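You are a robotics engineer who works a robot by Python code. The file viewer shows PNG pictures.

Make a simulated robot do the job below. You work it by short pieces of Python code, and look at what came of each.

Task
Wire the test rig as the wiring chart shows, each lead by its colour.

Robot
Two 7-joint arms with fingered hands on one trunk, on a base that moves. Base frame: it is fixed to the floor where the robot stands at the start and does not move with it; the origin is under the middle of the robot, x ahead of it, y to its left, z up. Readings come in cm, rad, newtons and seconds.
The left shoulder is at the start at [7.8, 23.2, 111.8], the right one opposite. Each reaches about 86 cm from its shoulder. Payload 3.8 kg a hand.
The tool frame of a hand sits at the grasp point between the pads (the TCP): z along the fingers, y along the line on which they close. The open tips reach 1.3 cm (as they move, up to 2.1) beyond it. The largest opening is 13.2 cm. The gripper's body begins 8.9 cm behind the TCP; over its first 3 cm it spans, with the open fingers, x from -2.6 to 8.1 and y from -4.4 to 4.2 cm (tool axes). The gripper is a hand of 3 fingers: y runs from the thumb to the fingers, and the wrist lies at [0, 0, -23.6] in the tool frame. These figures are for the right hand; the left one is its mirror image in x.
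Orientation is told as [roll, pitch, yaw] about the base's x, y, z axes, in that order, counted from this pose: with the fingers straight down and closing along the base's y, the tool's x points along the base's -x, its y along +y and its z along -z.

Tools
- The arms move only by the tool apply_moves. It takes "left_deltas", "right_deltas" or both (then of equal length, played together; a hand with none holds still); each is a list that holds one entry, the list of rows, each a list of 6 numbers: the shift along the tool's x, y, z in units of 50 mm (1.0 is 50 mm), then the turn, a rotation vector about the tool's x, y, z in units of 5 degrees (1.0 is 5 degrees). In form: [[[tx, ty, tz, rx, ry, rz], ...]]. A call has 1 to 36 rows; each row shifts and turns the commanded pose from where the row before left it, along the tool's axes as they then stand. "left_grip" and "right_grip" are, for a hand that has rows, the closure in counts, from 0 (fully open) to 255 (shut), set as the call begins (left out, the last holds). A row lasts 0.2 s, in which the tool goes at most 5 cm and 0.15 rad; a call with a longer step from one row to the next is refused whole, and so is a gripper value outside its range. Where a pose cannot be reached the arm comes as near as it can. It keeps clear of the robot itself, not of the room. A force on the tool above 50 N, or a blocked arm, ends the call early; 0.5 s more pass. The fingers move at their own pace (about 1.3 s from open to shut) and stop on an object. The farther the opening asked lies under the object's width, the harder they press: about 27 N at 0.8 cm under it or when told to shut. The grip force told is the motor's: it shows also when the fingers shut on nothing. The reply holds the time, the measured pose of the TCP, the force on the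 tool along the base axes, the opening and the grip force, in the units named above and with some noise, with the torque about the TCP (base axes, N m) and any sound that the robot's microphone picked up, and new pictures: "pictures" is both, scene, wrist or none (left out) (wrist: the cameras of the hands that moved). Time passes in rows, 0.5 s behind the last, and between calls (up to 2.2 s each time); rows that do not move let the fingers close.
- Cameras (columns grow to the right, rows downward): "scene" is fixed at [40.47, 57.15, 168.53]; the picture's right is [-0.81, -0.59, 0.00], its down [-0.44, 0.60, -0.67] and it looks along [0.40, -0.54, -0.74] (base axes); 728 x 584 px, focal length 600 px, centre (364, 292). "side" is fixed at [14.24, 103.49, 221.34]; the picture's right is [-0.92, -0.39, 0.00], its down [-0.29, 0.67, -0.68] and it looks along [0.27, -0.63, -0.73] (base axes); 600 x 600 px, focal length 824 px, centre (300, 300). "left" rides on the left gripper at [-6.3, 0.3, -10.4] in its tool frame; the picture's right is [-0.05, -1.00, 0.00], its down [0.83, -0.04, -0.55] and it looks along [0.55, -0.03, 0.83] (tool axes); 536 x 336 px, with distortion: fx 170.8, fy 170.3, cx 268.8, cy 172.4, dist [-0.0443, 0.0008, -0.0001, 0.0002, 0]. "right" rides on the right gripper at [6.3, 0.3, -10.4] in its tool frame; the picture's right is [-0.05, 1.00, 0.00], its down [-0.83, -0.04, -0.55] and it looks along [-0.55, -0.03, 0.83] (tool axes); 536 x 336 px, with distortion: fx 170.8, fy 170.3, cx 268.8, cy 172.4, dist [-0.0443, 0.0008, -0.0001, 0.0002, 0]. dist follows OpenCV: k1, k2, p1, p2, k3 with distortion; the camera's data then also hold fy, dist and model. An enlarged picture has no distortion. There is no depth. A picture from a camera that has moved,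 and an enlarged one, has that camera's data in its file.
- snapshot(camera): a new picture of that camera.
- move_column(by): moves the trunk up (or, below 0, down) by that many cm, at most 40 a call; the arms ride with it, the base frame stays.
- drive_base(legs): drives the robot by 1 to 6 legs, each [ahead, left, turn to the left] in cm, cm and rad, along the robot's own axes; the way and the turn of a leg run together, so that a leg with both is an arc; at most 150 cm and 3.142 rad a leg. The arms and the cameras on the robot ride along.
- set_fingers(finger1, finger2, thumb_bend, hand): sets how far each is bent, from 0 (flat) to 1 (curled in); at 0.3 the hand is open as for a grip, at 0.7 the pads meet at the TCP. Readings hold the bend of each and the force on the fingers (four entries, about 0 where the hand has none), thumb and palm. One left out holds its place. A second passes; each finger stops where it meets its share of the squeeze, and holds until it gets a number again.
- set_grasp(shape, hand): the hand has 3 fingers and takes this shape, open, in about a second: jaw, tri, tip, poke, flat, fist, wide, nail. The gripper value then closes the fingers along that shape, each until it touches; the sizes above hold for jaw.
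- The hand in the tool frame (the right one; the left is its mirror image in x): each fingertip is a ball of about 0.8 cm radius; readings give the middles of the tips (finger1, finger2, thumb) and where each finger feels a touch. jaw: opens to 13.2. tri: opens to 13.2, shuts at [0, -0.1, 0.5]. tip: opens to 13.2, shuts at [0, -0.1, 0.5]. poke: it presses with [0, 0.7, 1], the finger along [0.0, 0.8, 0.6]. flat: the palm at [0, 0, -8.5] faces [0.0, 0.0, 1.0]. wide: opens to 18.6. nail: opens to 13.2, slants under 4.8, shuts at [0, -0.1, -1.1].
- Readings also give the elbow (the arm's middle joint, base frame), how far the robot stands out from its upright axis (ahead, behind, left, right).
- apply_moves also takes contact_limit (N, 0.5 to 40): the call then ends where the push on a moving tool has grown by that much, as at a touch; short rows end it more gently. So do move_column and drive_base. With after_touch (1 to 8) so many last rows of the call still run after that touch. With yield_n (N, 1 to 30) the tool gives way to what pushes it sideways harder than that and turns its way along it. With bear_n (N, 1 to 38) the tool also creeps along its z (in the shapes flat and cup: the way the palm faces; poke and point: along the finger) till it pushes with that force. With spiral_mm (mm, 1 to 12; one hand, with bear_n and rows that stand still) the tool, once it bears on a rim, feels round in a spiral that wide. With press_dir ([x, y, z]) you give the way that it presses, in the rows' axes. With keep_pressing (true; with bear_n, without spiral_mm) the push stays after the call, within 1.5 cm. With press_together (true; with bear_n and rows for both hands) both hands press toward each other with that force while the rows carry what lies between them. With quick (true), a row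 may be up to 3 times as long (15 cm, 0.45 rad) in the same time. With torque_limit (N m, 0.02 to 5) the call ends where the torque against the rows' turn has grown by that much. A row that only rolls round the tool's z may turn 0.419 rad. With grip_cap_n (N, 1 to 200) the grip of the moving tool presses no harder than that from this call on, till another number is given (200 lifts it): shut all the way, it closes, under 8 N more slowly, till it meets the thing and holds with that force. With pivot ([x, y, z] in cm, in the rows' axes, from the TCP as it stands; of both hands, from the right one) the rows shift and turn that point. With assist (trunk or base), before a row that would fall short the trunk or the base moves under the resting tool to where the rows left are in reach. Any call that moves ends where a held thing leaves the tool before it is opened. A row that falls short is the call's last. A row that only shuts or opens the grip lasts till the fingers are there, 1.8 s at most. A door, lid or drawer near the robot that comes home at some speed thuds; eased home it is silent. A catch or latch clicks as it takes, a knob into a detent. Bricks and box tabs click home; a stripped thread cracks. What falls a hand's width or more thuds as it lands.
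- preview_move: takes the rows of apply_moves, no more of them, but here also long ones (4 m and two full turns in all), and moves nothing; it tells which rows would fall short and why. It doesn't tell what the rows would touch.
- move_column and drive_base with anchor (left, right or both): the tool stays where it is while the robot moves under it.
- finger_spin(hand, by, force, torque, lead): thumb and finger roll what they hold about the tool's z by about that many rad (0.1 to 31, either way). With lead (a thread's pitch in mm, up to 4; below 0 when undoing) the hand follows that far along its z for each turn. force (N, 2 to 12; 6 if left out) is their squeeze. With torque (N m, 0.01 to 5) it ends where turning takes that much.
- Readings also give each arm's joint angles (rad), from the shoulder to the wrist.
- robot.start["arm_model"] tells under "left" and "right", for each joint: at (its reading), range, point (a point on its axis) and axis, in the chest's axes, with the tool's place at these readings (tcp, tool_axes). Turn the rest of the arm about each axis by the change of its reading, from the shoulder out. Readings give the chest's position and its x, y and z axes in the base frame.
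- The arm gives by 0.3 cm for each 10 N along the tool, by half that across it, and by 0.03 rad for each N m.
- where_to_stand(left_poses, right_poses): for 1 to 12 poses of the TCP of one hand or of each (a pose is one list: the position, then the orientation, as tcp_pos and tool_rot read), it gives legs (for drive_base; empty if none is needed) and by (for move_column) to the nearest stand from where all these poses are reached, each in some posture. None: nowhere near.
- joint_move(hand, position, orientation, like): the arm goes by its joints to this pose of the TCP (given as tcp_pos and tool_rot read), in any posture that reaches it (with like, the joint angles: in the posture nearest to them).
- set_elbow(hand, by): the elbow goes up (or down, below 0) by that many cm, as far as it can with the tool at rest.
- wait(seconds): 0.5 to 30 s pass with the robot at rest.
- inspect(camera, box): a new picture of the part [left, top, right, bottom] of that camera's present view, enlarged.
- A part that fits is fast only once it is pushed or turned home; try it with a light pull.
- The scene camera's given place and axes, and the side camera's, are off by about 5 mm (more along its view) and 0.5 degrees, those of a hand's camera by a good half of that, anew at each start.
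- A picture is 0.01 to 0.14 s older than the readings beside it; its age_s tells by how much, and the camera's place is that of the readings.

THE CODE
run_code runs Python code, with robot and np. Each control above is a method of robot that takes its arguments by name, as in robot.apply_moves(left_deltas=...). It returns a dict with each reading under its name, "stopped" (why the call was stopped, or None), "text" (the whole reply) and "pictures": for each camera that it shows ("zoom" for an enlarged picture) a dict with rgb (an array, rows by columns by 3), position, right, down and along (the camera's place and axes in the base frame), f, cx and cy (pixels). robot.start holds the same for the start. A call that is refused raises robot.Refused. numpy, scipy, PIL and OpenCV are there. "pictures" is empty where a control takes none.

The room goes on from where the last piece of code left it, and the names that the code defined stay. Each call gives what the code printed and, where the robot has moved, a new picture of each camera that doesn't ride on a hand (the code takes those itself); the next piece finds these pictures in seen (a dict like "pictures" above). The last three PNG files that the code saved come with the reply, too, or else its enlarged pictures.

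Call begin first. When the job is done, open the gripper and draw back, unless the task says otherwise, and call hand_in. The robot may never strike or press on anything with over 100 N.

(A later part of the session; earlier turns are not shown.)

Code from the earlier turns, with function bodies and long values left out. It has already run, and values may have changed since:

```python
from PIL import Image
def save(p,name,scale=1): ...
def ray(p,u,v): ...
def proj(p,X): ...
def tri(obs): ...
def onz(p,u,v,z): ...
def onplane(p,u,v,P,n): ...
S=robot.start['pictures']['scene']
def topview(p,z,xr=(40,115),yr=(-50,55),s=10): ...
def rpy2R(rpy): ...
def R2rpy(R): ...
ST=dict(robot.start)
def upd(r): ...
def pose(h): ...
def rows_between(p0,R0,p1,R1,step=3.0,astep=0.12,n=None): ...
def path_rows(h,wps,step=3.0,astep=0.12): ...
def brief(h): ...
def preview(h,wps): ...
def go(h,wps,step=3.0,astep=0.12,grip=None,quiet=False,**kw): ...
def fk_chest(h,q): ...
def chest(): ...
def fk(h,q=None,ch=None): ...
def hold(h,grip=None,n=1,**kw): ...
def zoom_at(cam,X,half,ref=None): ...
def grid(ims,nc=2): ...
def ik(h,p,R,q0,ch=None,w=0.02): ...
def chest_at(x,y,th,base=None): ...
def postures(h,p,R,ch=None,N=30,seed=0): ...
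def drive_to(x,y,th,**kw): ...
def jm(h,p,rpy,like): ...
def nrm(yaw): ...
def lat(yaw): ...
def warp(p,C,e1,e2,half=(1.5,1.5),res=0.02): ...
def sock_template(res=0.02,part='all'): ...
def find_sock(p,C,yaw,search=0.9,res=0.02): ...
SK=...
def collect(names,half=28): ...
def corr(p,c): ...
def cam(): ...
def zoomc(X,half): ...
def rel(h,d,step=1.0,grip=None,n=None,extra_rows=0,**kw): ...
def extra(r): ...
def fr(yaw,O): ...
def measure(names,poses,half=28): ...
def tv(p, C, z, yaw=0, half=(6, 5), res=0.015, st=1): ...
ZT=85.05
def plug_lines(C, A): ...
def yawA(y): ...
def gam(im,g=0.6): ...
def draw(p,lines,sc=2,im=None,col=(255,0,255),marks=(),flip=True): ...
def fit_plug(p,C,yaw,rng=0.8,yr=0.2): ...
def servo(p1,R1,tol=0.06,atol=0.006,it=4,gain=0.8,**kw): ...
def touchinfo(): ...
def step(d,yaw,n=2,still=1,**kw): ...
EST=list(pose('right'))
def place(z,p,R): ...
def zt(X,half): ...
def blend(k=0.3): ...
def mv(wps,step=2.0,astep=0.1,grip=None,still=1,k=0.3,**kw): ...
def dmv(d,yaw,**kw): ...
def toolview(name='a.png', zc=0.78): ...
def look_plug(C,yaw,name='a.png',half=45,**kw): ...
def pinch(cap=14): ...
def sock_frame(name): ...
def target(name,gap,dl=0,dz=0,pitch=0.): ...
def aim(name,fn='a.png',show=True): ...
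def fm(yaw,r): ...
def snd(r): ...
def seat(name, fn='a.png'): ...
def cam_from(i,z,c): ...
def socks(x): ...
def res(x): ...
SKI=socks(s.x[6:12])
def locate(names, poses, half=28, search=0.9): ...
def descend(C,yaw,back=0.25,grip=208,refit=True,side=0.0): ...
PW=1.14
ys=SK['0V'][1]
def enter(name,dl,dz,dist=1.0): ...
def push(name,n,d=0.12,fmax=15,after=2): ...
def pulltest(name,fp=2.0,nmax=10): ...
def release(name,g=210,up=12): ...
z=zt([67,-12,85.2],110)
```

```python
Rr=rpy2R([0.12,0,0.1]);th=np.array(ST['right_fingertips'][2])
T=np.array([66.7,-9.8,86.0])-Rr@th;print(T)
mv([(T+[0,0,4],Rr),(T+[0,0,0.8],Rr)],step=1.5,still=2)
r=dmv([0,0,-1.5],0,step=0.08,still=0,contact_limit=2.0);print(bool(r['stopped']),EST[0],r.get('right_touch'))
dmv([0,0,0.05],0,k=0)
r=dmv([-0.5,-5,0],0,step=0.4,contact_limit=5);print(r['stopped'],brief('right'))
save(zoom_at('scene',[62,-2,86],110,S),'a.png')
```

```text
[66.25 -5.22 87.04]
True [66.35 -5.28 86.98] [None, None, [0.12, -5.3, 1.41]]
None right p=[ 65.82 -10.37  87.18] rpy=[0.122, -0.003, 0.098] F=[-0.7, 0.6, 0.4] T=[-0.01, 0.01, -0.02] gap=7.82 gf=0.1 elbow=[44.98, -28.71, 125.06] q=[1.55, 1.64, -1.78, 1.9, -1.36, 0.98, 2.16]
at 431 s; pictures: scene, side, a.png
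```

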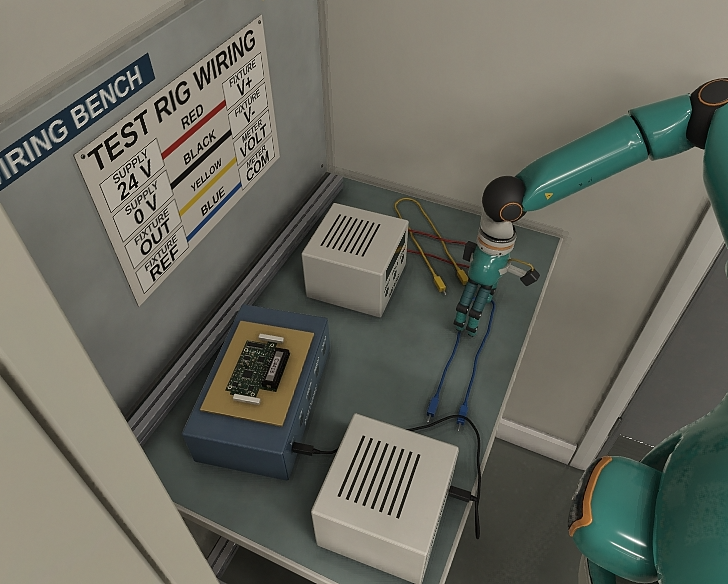

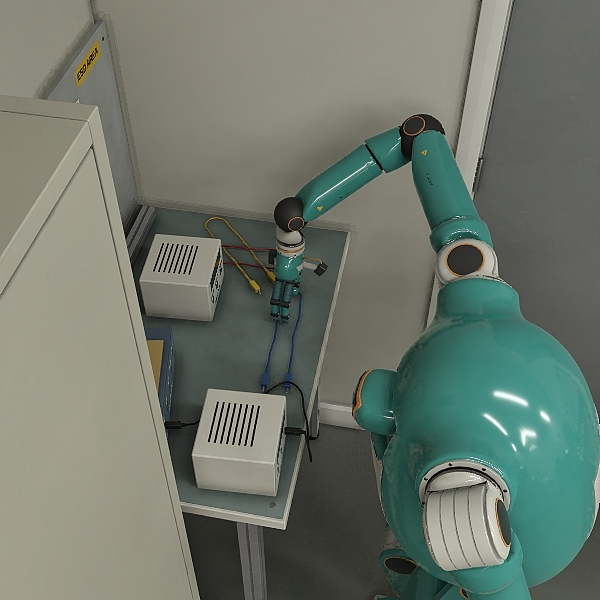

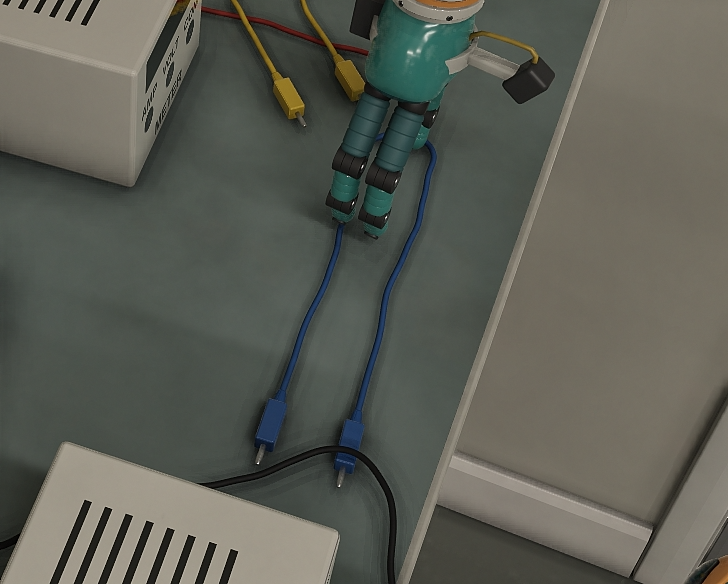

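```python
r=dmv([-0.3,-5,-0.03],0,step=0.4,contact_limit=5);print(r['stopped'])
dmv([0,1.0,0.1],0,step=0.4,still=0);dmv([0,0,7],0,step=1.5)
mv([([61,1,95],rpy2R([0,0,1.75]))],step=2.5,grip=140,still=2)
z=zt([60,4,85.6],80);Image.fromarray(tv(z,[60,5],ZT+PW,0,(9,7),0.02,st=1)).save('a.png');print(brief('right'))
```

```text
None
right p=[61.04  1.03 95.05] rpy=[0.006, 0.001, 1.748] F=[0.1, 0.4, -0.2] T=[0.0, 0.02, 0.0] gap=5.89 gf=0.1 elbow=[49.35, -24.71, 127.16] q=[1.75, 1.49, -1.64, 2.19, -1.44, 1.27, 1.06]
at 441 s; pictures: scene, side, a.png
```

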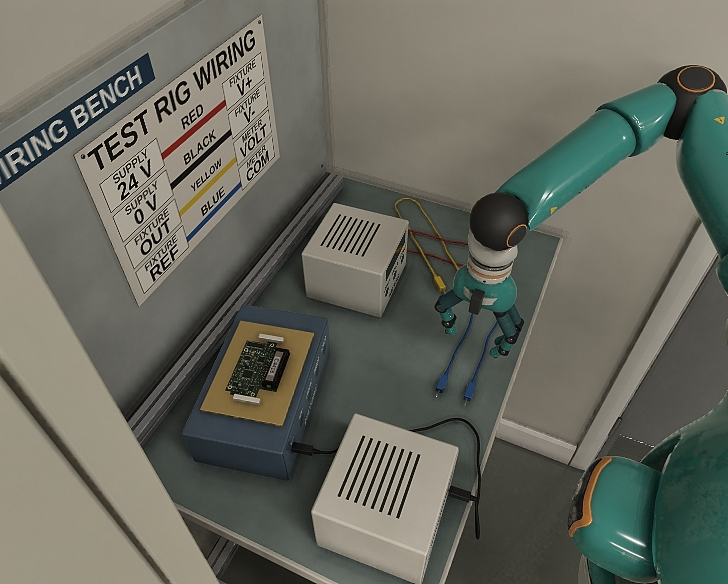

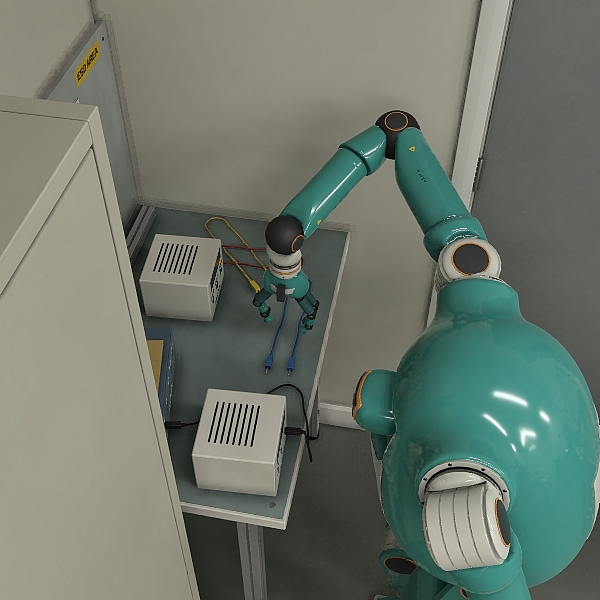

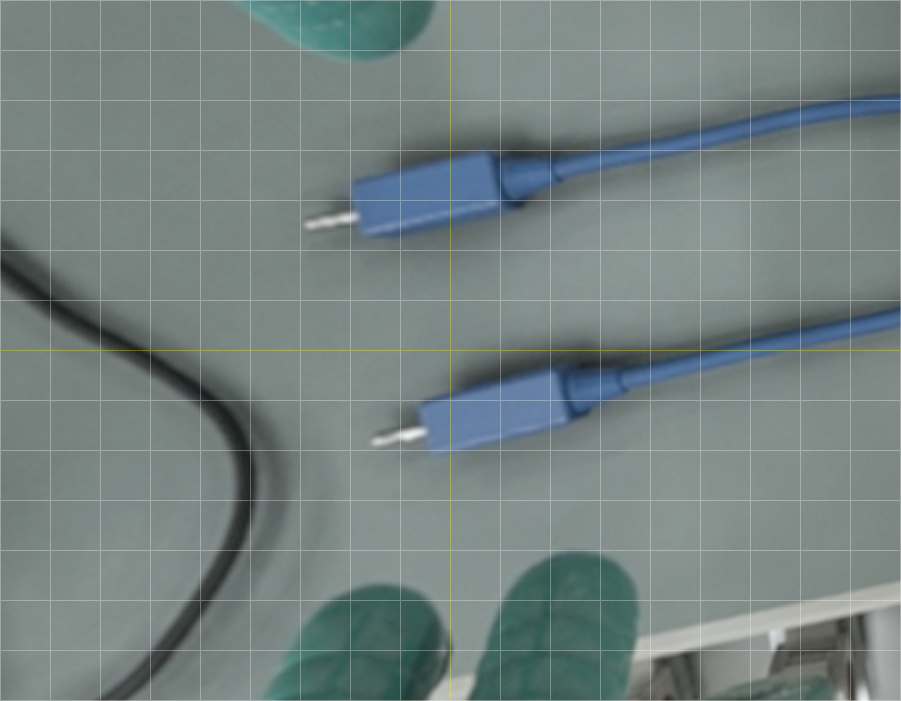

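```python
mv([([68,8,100],rpy2R([0,0,0.6]))],step=3,grip=0)
locate(['OUT','REF','AUX','V+'],[([73,15,95],[0,0,0.44]),([74,13,93],[0,0,0.5]),([73.5,16.5,97],[0,0,0.44])])
yf=SK['OUT'][1];SK['V-']=(SK['V+'][0]+4.5*lat(yf),yf)
print('fixture shift',SK['AUX'][0]-SKI['AUX'])
mv([([71,0,99],None)],step=3)
locate(['COM','VOLT','AMP'],[([76,-8.5,95],[0,0,0.3]),([77,-8,93],[0,0,0.3])])
ym=SK['COM'][1];MET0={n:SK[n] for n in ('COM','VOLT','AMP')}
Cy=np.array([75.6,-13.5,85.62]);yy=2.53
mv([([72,-12,101],rpy2R([0,0,1.0])),([74,-13.5,101],rpy2R([0,0,yy]))],step=2.5,grip=200)
r=mv([([75.4,-13.6,90],None)],step=0.8,contact_limit=3,still=2);print(r['stopped'],brief('right'))
Cy,yy=look_plug(Cy,yy,rng=0.8,yr=0.15,half=55)
```

```text
fit [81.125, 13.704, 0.431] rms 0.066 11
OUT [81.12 13.7  89.07]
REF [79.24 17.79 89.07]
AUX [77.36 21.88 89.07]
V+ [75.48 25.97 89.07]
fixture shift [3.75 1.58 0.  ]
fit [82.841, -11.597, 0.285] rms 0.059 6
COM [ 82.84 -11.6   89.07]
VOLT [81.58 -7.28 89.07]
AMP [80.31 -2.96 89.07]
None right p=[ 75.43 -13.55  89.8 ] rpy=[-0.007, -0.001, 2.522] F=[0.8, -0.5, 0.9] T=[0.02, -0.02, -0.01] gap=2.85 gf=0.1 elbow=[49.67, -25.32, 123.49] q=[1.5, 1.44, -1.6, 1.49, -1.35, 1.22, -0.43]
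plug [ 75.39 -13.16  85.62] 2.53 score 28.6 in tool [-0.26 -0.31  4.32]
at 462 s; pictures: scene, side, m.png, a.png
```

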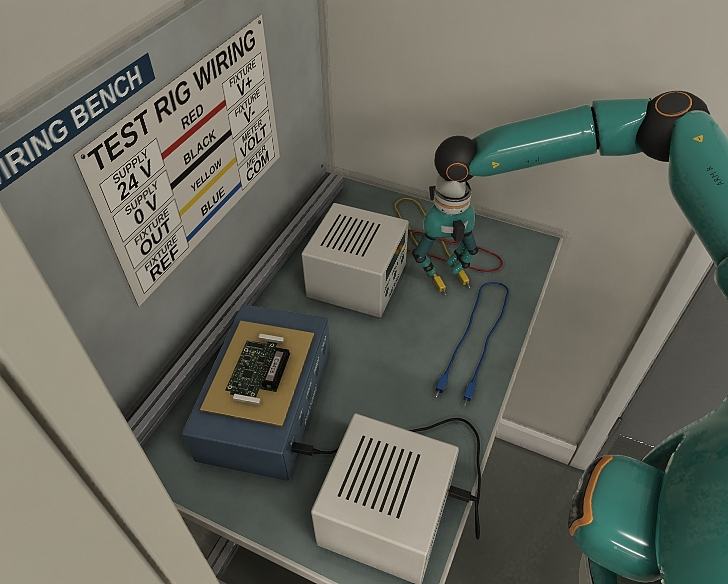

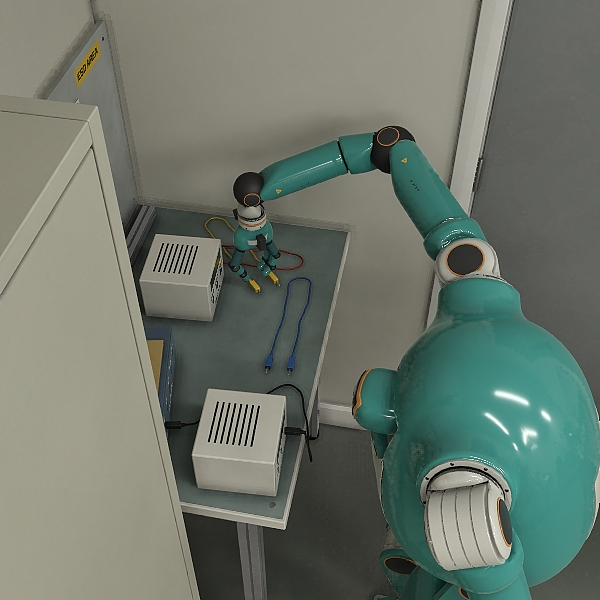

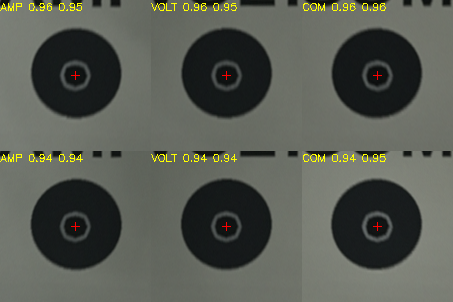

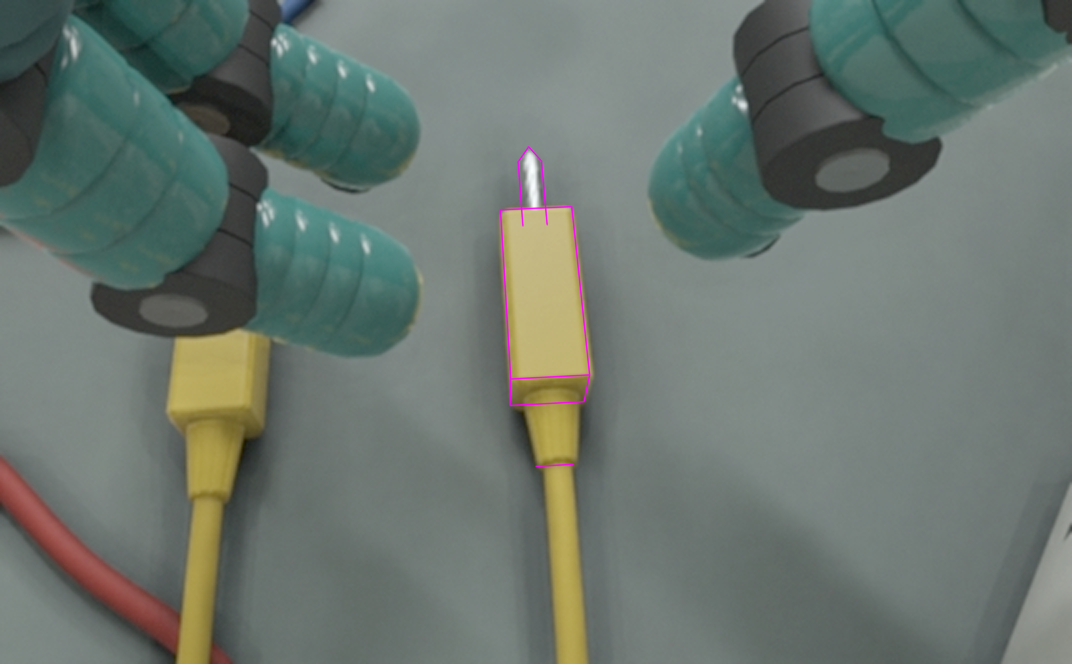

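```python
def pick(C,yaw,back=0.26,grip=208,side=0.05):
    C,yaw=descend(C,yaw,back=back,grip=grip,side=side)
    for it in range(2):
        C2,y2=look_plug(C,yaw,rng=0.16,yr=0.05)
        e=(EST[1].T@(C2-EST[0]))[0]+back   # >0: plug lies too far back in the hand
        if abs(e)<0.06 or it==1: break
        dmv([0,0,0.25],yaw,k=0,still=0);dmv([-e,0,0],yaw,k=0,still=1)
        p0=EST[0].copy();r=dmv([0,0,-0.6],yaw,step=0.06,still=0,contact_limit=2.0);EST[0][:2]=p0[:2];print('touch',bool(r['stopped']),EST[0])
        C=C2
    if EST[0][2]>86.7: print('too high, not pinching');return C,yaw
    pinch(14)
    dmv([0,0,3],yaw,step=0.5,still=2);print(touchinfo())
    toolview('b.png',zc=0.82);return C,yaw
Cy,yy=pick(Cy,yy)
```

```text
plug [ 75.46 -13.13  85.62] 2.53 score 28.8 in tool [-0.27 -0.13  2.17]
touch True [ 75.64 -13.32  86.51] None
plug [ 75.47 -13.14  85.62] 2.53 score 29.2 in tool [-0.25 -0.06  0.89]
[[[1.09, 0.76, 0.68], [-1.13, 0.49, 0.58], [0.06, -0.68, 0.33]], [8.0, 8.1, 0.0, 0.0, 14.5, 0.0], [[1.2, 1.24, 0.6], [-1.18, 1.11, 0.46], [-0.03, -1.15, 0.41]]] 0.62 z 86.47
[[[1.2, 0.63, 0.45], [-1.13, 0.58, 0.46], [0.04, -0.69, 0.39]], [6.7, 7.8, 0.0, 0.0, 14.4, 0.0], [[1.2, 1.24, 0.6], [-1.18, 1.11, 0.46], [-0.03, -1.15, 0.41]]]
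at 472 s; pictures: scene, side, a.png, b.png
```

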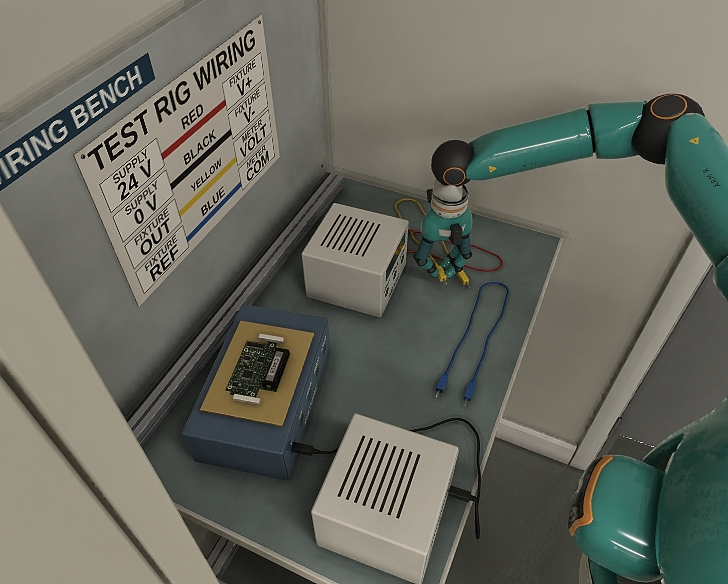

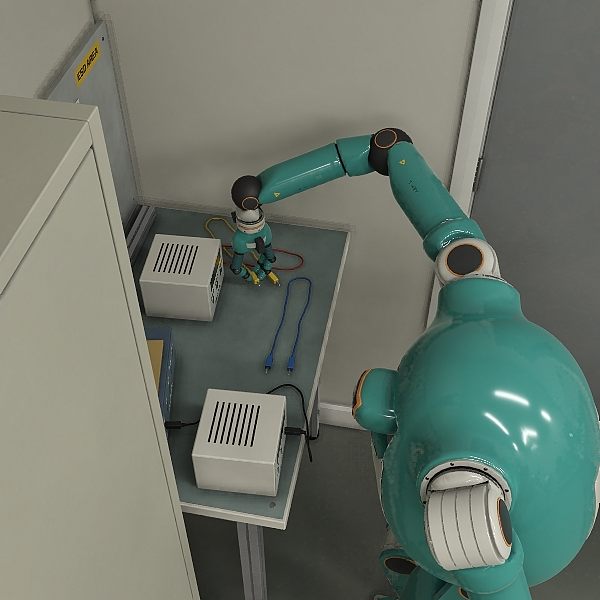

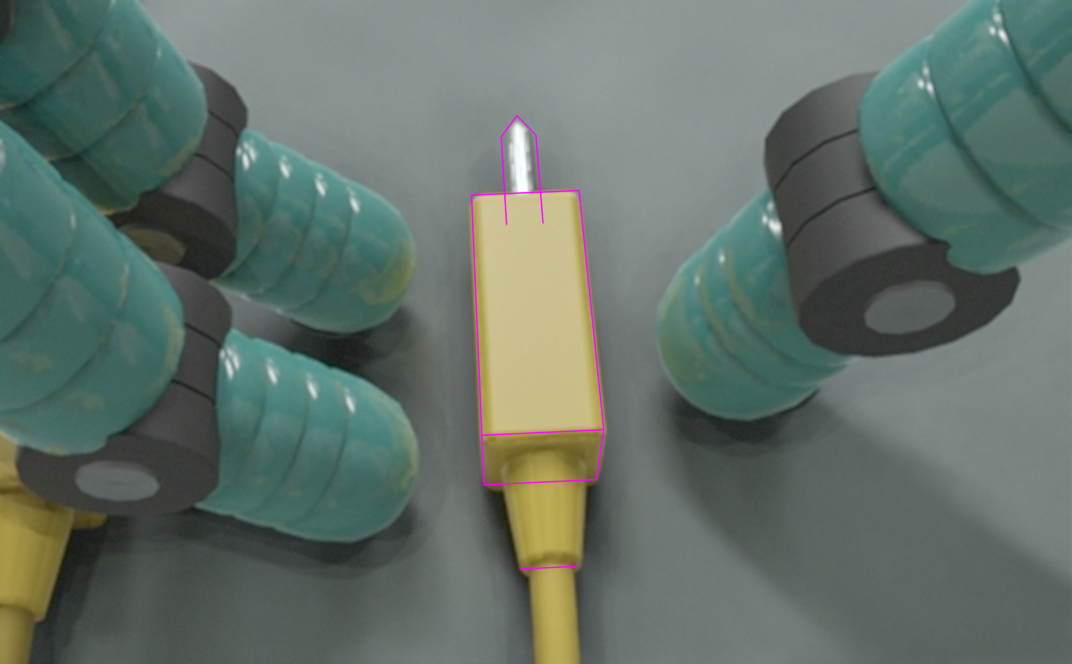

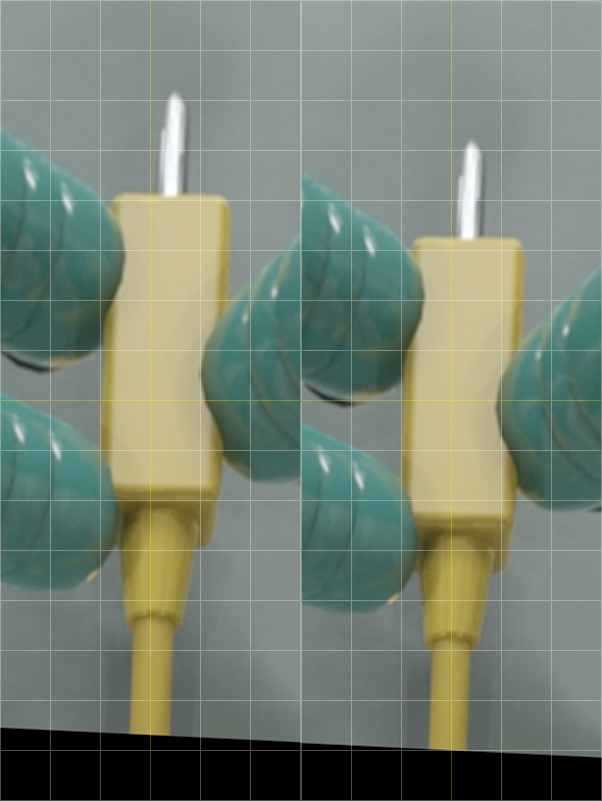

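```python
HOLD=dict(tip=np.array([-3.11,-0.25,0.86]),yaw=-0.04)
p1,R1=target('OUT',2.5)
r=mv([([71.5,-6,91.5],rpy2R([0,0,2.1])),([71.5,3,92],rpy2R([0,0,1.3])),([73,9,91.5],R1),(p1,R1)],step=1.2,astep=0.06,contact_limit=3,still=2);print(r['stopped'],brief('right'),touchinfo())
zT=toolview('b.png',zc=0.86)
```

```text
None right p=[75.83 11.29 89.91] rpy=[0.005, -0.004, 0.474] F=[-0.2, 0.5, 0.2] T=[0.0, -0.01, 0.0] gap=0.6 gf=13.9 elbow=[58.3, -11.27, 122.08] q=[1.66, 0.94, -1.61, 1.44, -1.4, 1.26, 2.11] [[[1.25, 0.6, 0.64], [-1.15, 0.54, 0.51], [-0.01, -0.62, 0.37]], [6.1, 8.0, 0.0, 0.1, 14.1, 0.0], [[1.2, 1.24, 0.6], [-1.18, 1.11, 0.46], [-0.03, -1.15, 0.41]]]
at 486 s; pictures: scene, side, b.png
```

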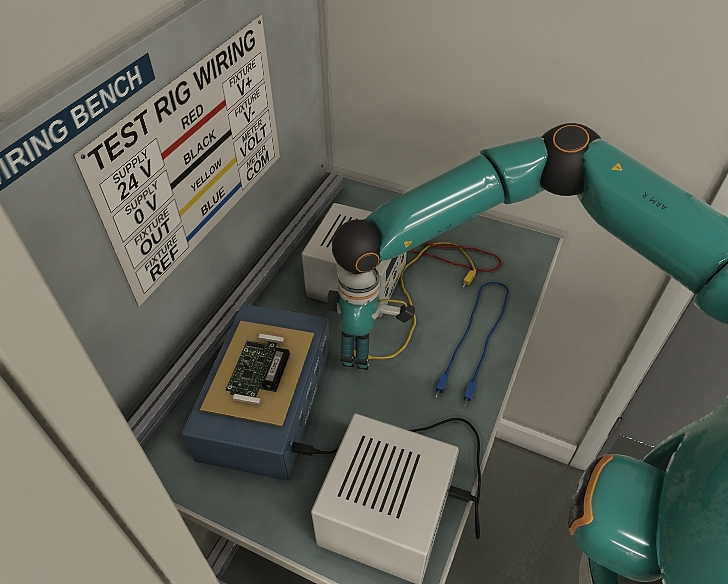

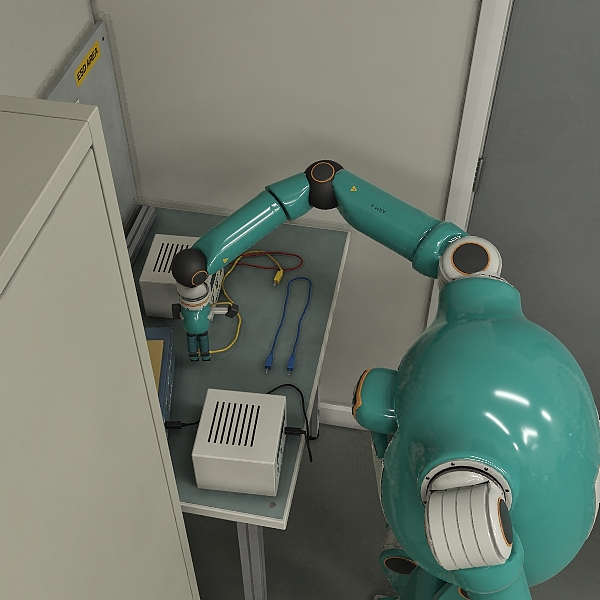

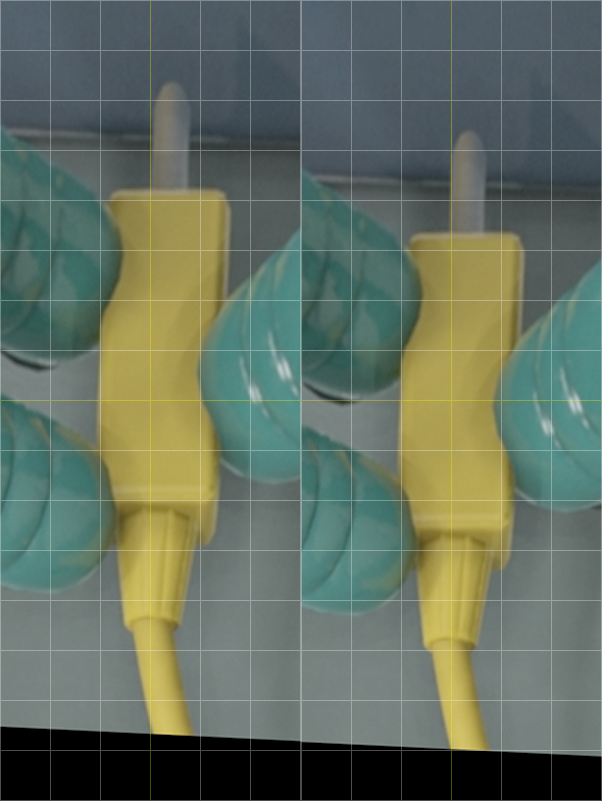

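```python
HOLD=dict(tip=np.array([-3.14,-0.22,0.80]),yaw=-0.037)
def approach(name):
    X,y=SK[name];p1,R1=target(name,0.45)
    r=mv([(p1,R1)],step=0.4,astep=0.05,contact_limit=3,still=2);print(r['stopped'])
    mv([(p1,R1)],still=2,k=0.4)
    X2,z=aim(name,'c.png');e=yawA(y).T@(EST[0]+EST[1]@HOLD['tip']-X2);return e
e=approach('OUT')
if abs(e[1])<0.35 and abs(e[2])<0.35: enter('OUT',-e[1],-e[2])
```

```text
None
hole-nominal [-0.   -0.02  0.07] scores 0.59 0.9 tip-hole (n,l,z) [-0.47 -0.05 -0.03]
False adv 1.0 pos(n,l,z)=[-2.77  0.11  0.8 ] rpy=[-0.006, 0.003, 0.465] F=[-2.33 -0.03 -0.2 ] T=[0.   0.03 0.01] gap=0.6 gf=14.3 [[[1.22, 0.59, 0.59], [-1.1, 0.48, 0.38], [0.05, -0.67, 0.39]], [6.1, 7.9, 0.0, 0.0, 14.3, 0.0]]
hole-nominal [-0.   -0.02  0.27] scores 0.59 0.62 tip-hole (n,l,z) [ 0.53 -0.01 -0.2 ]
at 496 s; pictures: scene, side, c.png, a.png
```

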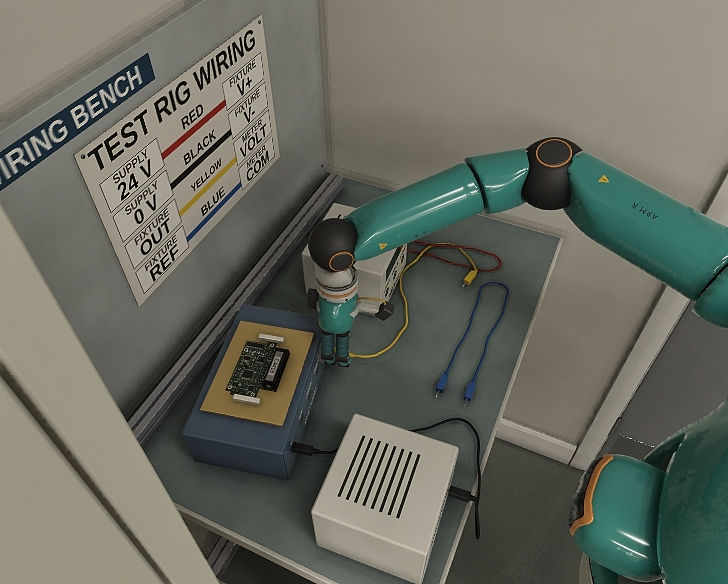

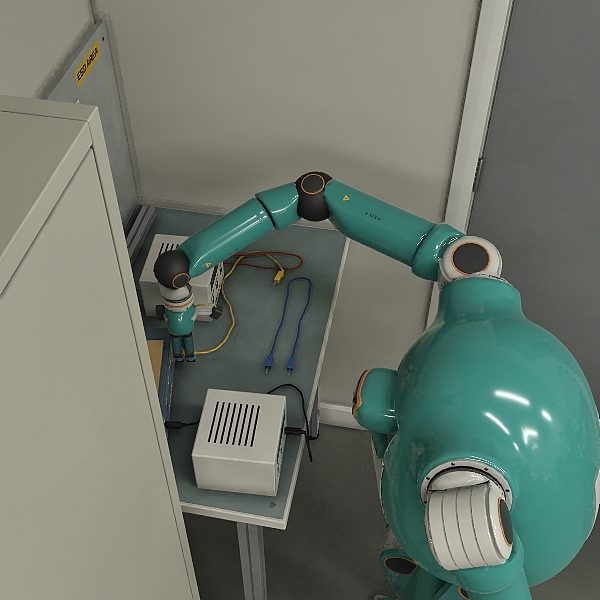

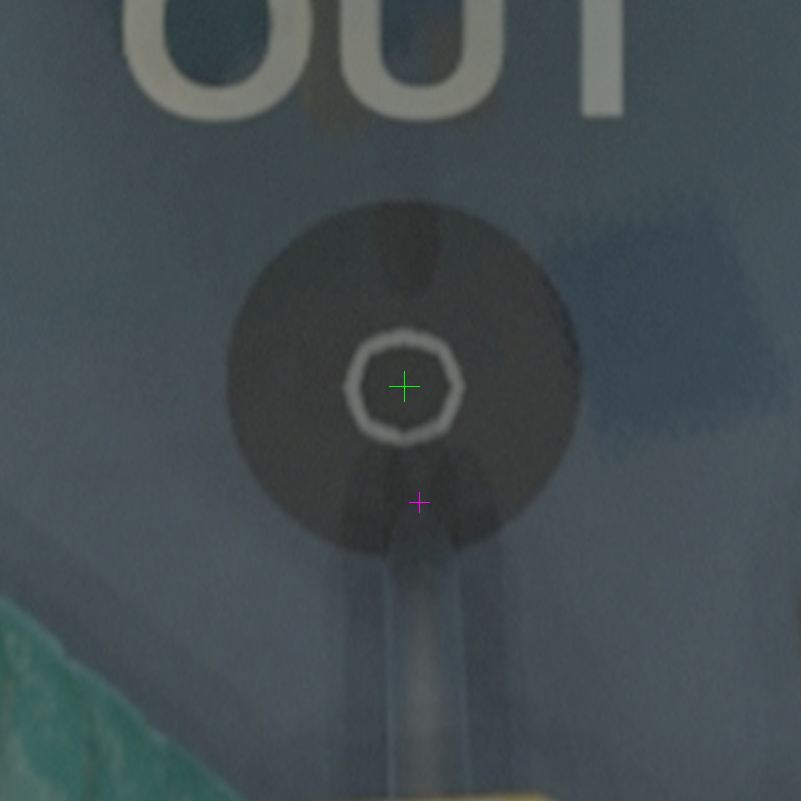

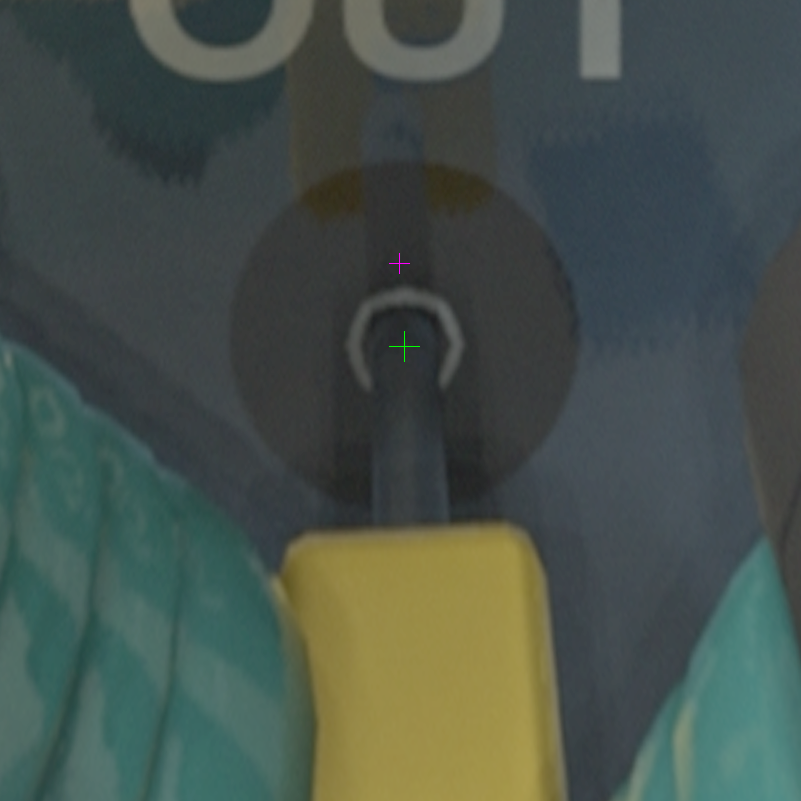

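```python
print(push('OUT',16,fmax=16))
zT=toolview('b.png',zc=0.86)
```

```text
pos [-2.62  0.14  1.  ] F [-4.33 -0.92  0.48] [[1.24, 0.64, 0.66], [-1.13, 0.54, 0.55], [0.04, -0.57, 0.36]] [6.8, 7.2] 15.1 []
pos [-2.52  0.15  1.02] F [-2.82 -0.34  0.34] [[1.21, 0.61, 0.61], [-1.07, 0.45, 0.57], [0.01, -0.5, 0.39]] [6.7, 7.8] 15.0 []
pos [-2.44  0.07  0.91] F [-3.25 -0.41  0.52] [[1.13, 0.67, 0.56], [-1.02, 0.53, 0.47], [0.0, -0.62, 0.42]] [6.7, 7.9] 14.9 []
pos [-2.29  0.17  0.93] F [-4.12 -0.9   0.48] [[1.19, 0.67, 0.61], [-1.11, 0.55, 0.52], [-0.07, -0.6, 0.41]] [7.0, 7.4] 15.3 []
pos [-2.25  0.17  0.93] F [-5.37 -0.89  0.63] [[1.16, 0.57, 0.6], [-1.01, 0.47, 0.55], [0.01, -0.56, 0.38]] [6.9, 7.3] 15.3 []
pos [-2.22  0.26  0.93] F [-7.38 -0.2   0.91] [[1.14, 0.61, 0.65], [-1.04, 0.51, 0.53], [0.02, -0.6, 0.41]] [6.8, 7.9] 14.9 []
pos [-2.16  0.08  0.92] F [-9.03  0.01  1.25] [[1.19, 0.69, 0.53], [-1.07, 0.51, 0.5], [0.03, -0.57, 0.4]] [7.2, 7.6] 15.3 []
pos [-2.12  0.07  0.94] F [-9.72 -0.37  1.62] [[1.29, 0.55, 0.48], [-1.18, 0.54, 0.47], [0.07, -0.5, 0.43]] [7.5, 7.5] 15.3 []
pos [-2.    0.11  0.99] F [-11.1   -0.19   0.99] [[1.26, 0.58, 0.51], [-1.08, 0.47, 0.54], [0.02, -0.58, 0.37]] [7.6, 7.5] 15.2 []
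pos [-1.76  0.1   0.93] F [-9.93 -0.57  0.79] [[1.2, 0.59, 0.51], [-1.16, 0.66, 0.5], [-0.01, -0.58, 0.36]] [7.6, 8.2] 15.5 ['heard: snap']
pos [-1.74  0.06  0.96] F [-10.87   0.8   -0.29] [[1.18, 0.58, 0.48], [-1.19, 0.59, 0.48], [0.03, -0.57, 0.48]] [7.6, 8.8] 14.4 []
pos [-1.75  0.03  1.04] F [-12.38  -0.78   0.31] [[1.17, 0.62, 0.47], [-1.13, 0.57, 0.54], [0.0, -0.59, 0.39]] [7.7, 10.3] 15.0 []
True
at 513 s; pictures: scene, side, b.png
```

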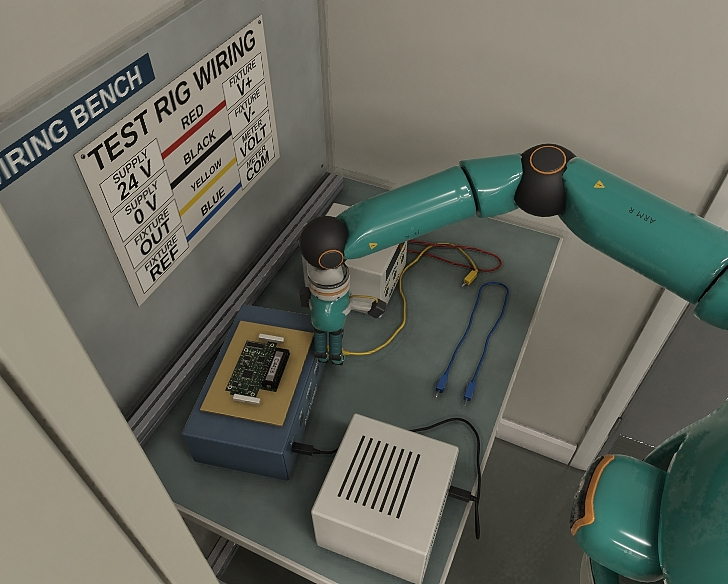

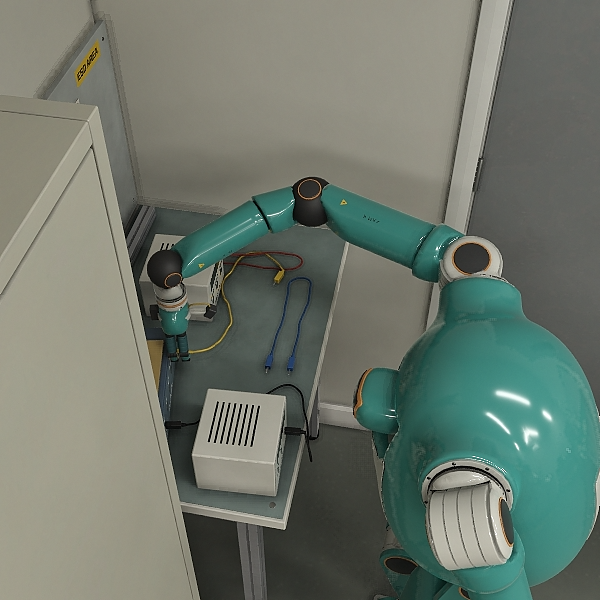

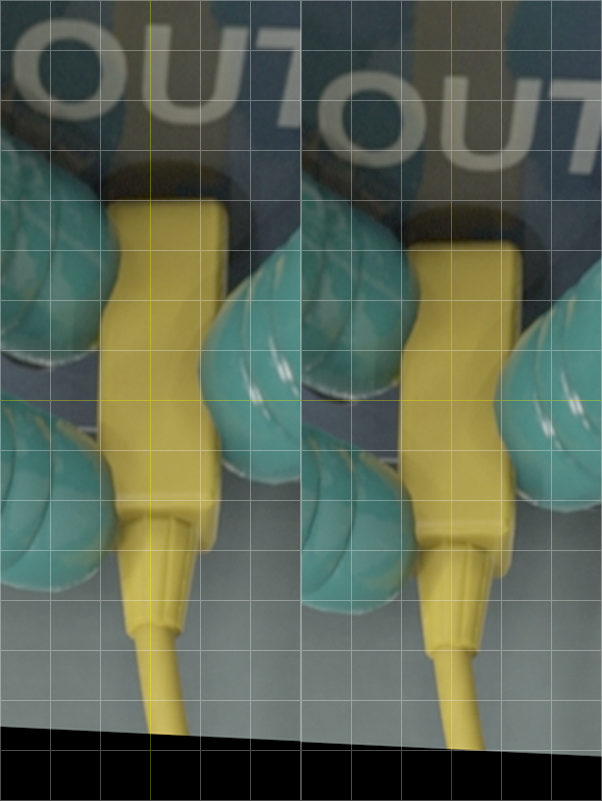

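```python
pulltest('OUT');release('OUT')
def seatview(name,fn):
    X,y=SK[name];mv([(X+nrm(y)*5.9+[0,0,13]-lat(y)*0.5,rpy2R([0,0,y]))],grip=120,step=2.5,still=2)
    z=zt(X-nrm(y)*1.0,22);w=gam(warp(z,X-nrm(y)*1.5,-lat(y),-nrm(y),(2.2,3),0.008));Image.fromarray(w).save(fn);return w
seatview('OUT','a.png')
mv([([74,0,104],None),([72,-17,101],rpy2R([0,0,1.2]))],step=3,still=2,grip=60)
z=zt([78,-19,85.6],120);Image.fromarray(tv(z,[80,-20],ZT+0.5,0,(16,19),0.035,st=5)).save('b.png');print(brief('right'))
```

```text
[(-1.77, -8.9), (-1.79, -3.4), (-1.81, -1.4), (-1.81, -0.0), (-1.8, 3.0)]
relaxed [ 1.02  0.06 -0.5 ]
2.24 [0.1, 0.1, 1.0] [0.0, 0.2, 0.1, 0.1, 0.0, 0.0]
None [0.0, 0.1, 0.2]
right p=[ 72.04 -17.11 100.99] rpy=[-0.002, -0.006, 1.201] F=[-0.5, 0.1, 0.5] T=[0.02, -0.04, 0.0] gap=9.94 gf=0.2 elbow=[44.25, -28.71, 127.52] q=[1.65, 1.66, -1.52, 1.61, -1.3, 1.45, 0.85]
at 532 s; pictures: scene, side, a.png, b.png
```

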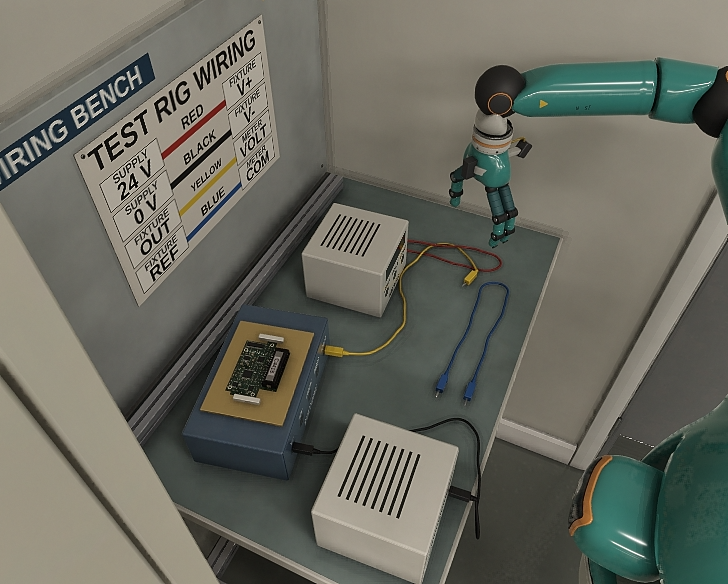

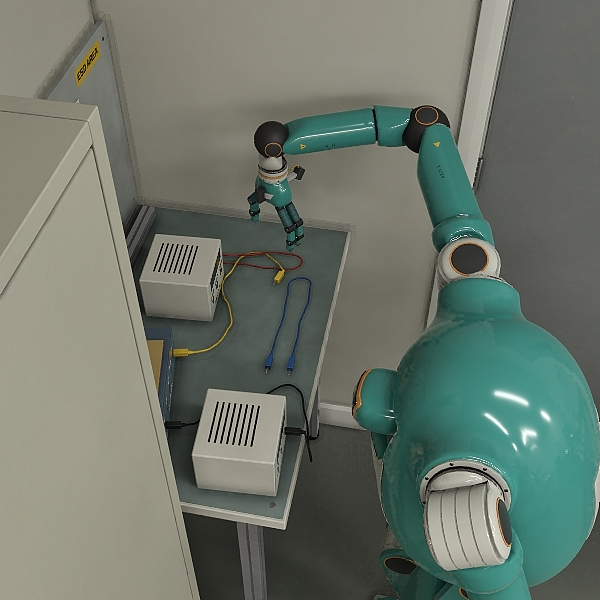

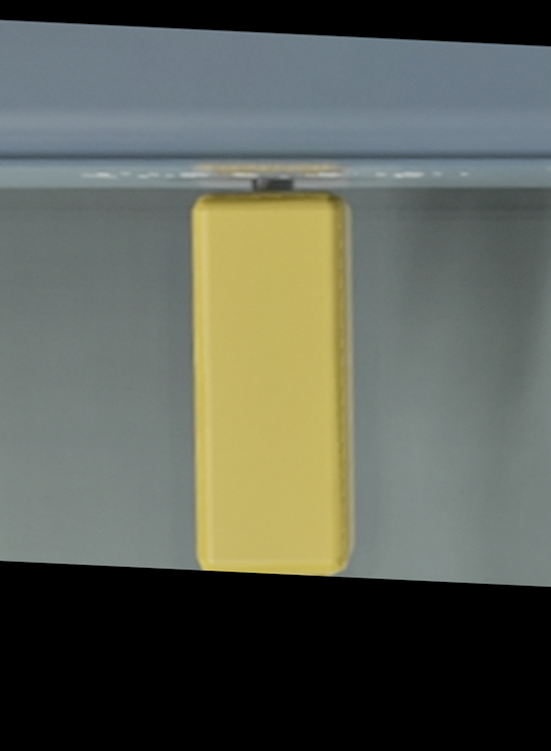

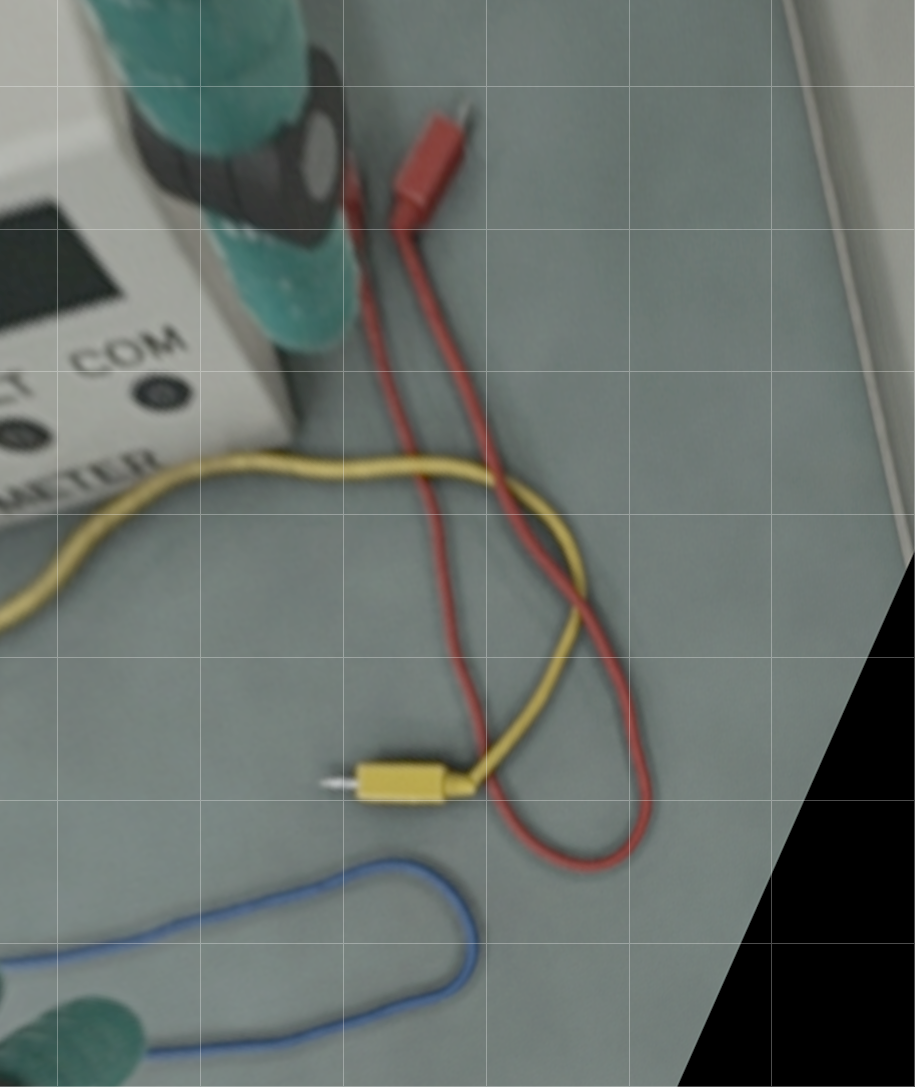

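```python
Cy=np.array([71.6,-18.0,85.62]);yy=1.57
mv([([71.6,-18.3,96],rpy2R([0,0,yy])),([71.6,-18.3,89.5],None)],step=1.5,grip=205,still=2)
Cy,yy=look_plug(Cy,yy,rng=0.7,yr=0.15,half=55,name='c.png')
Cy,yy=pick(Cy,yy,back=0.31,grip=211,side=-0.05)
```

```text
plug [ 71.54 -18.16  85.62] 1.558 score 31.0 in tool [-0.15  0.06  3.84]
plug [ 71.51 -18.21  85.62] 1.558 score 31.2 in tool [-0.31  0.08  2.17]
touch True [ 71.56 -18.52  86.53] None
plug [ 71.55 -18.24  85.62] 1.558 score 32.6 in tool [-0.28  0.01  0.91]
[[[1.12, 0.66, 0.62], [-1.19, 0.69, 0.51], [-0.02, -0.5, 0.36]], [8.0, 6.0, 0.0, 0.0, 12.9, 0.0], [[1.2, 1.27, 0.54], [-1.18, 1.33, 0.47], [-0.04, -1.18, 0.42]]] 0.78 z 86.52
[[[1.1, 0.6, 0.49], [-1.19, 0.7, 0.53], [0.01, -0.46, 0.44]], [6.9, 6.1, 0.0, 0.0, 12.9, 0.0], [[1.2, 1.27, 0.54], [-1.18, 1.33, 0.47], [-0.04, -1.18, 0.42]]]
at 547 s; pictures: scene, side, c.png, a.png, b.png
```

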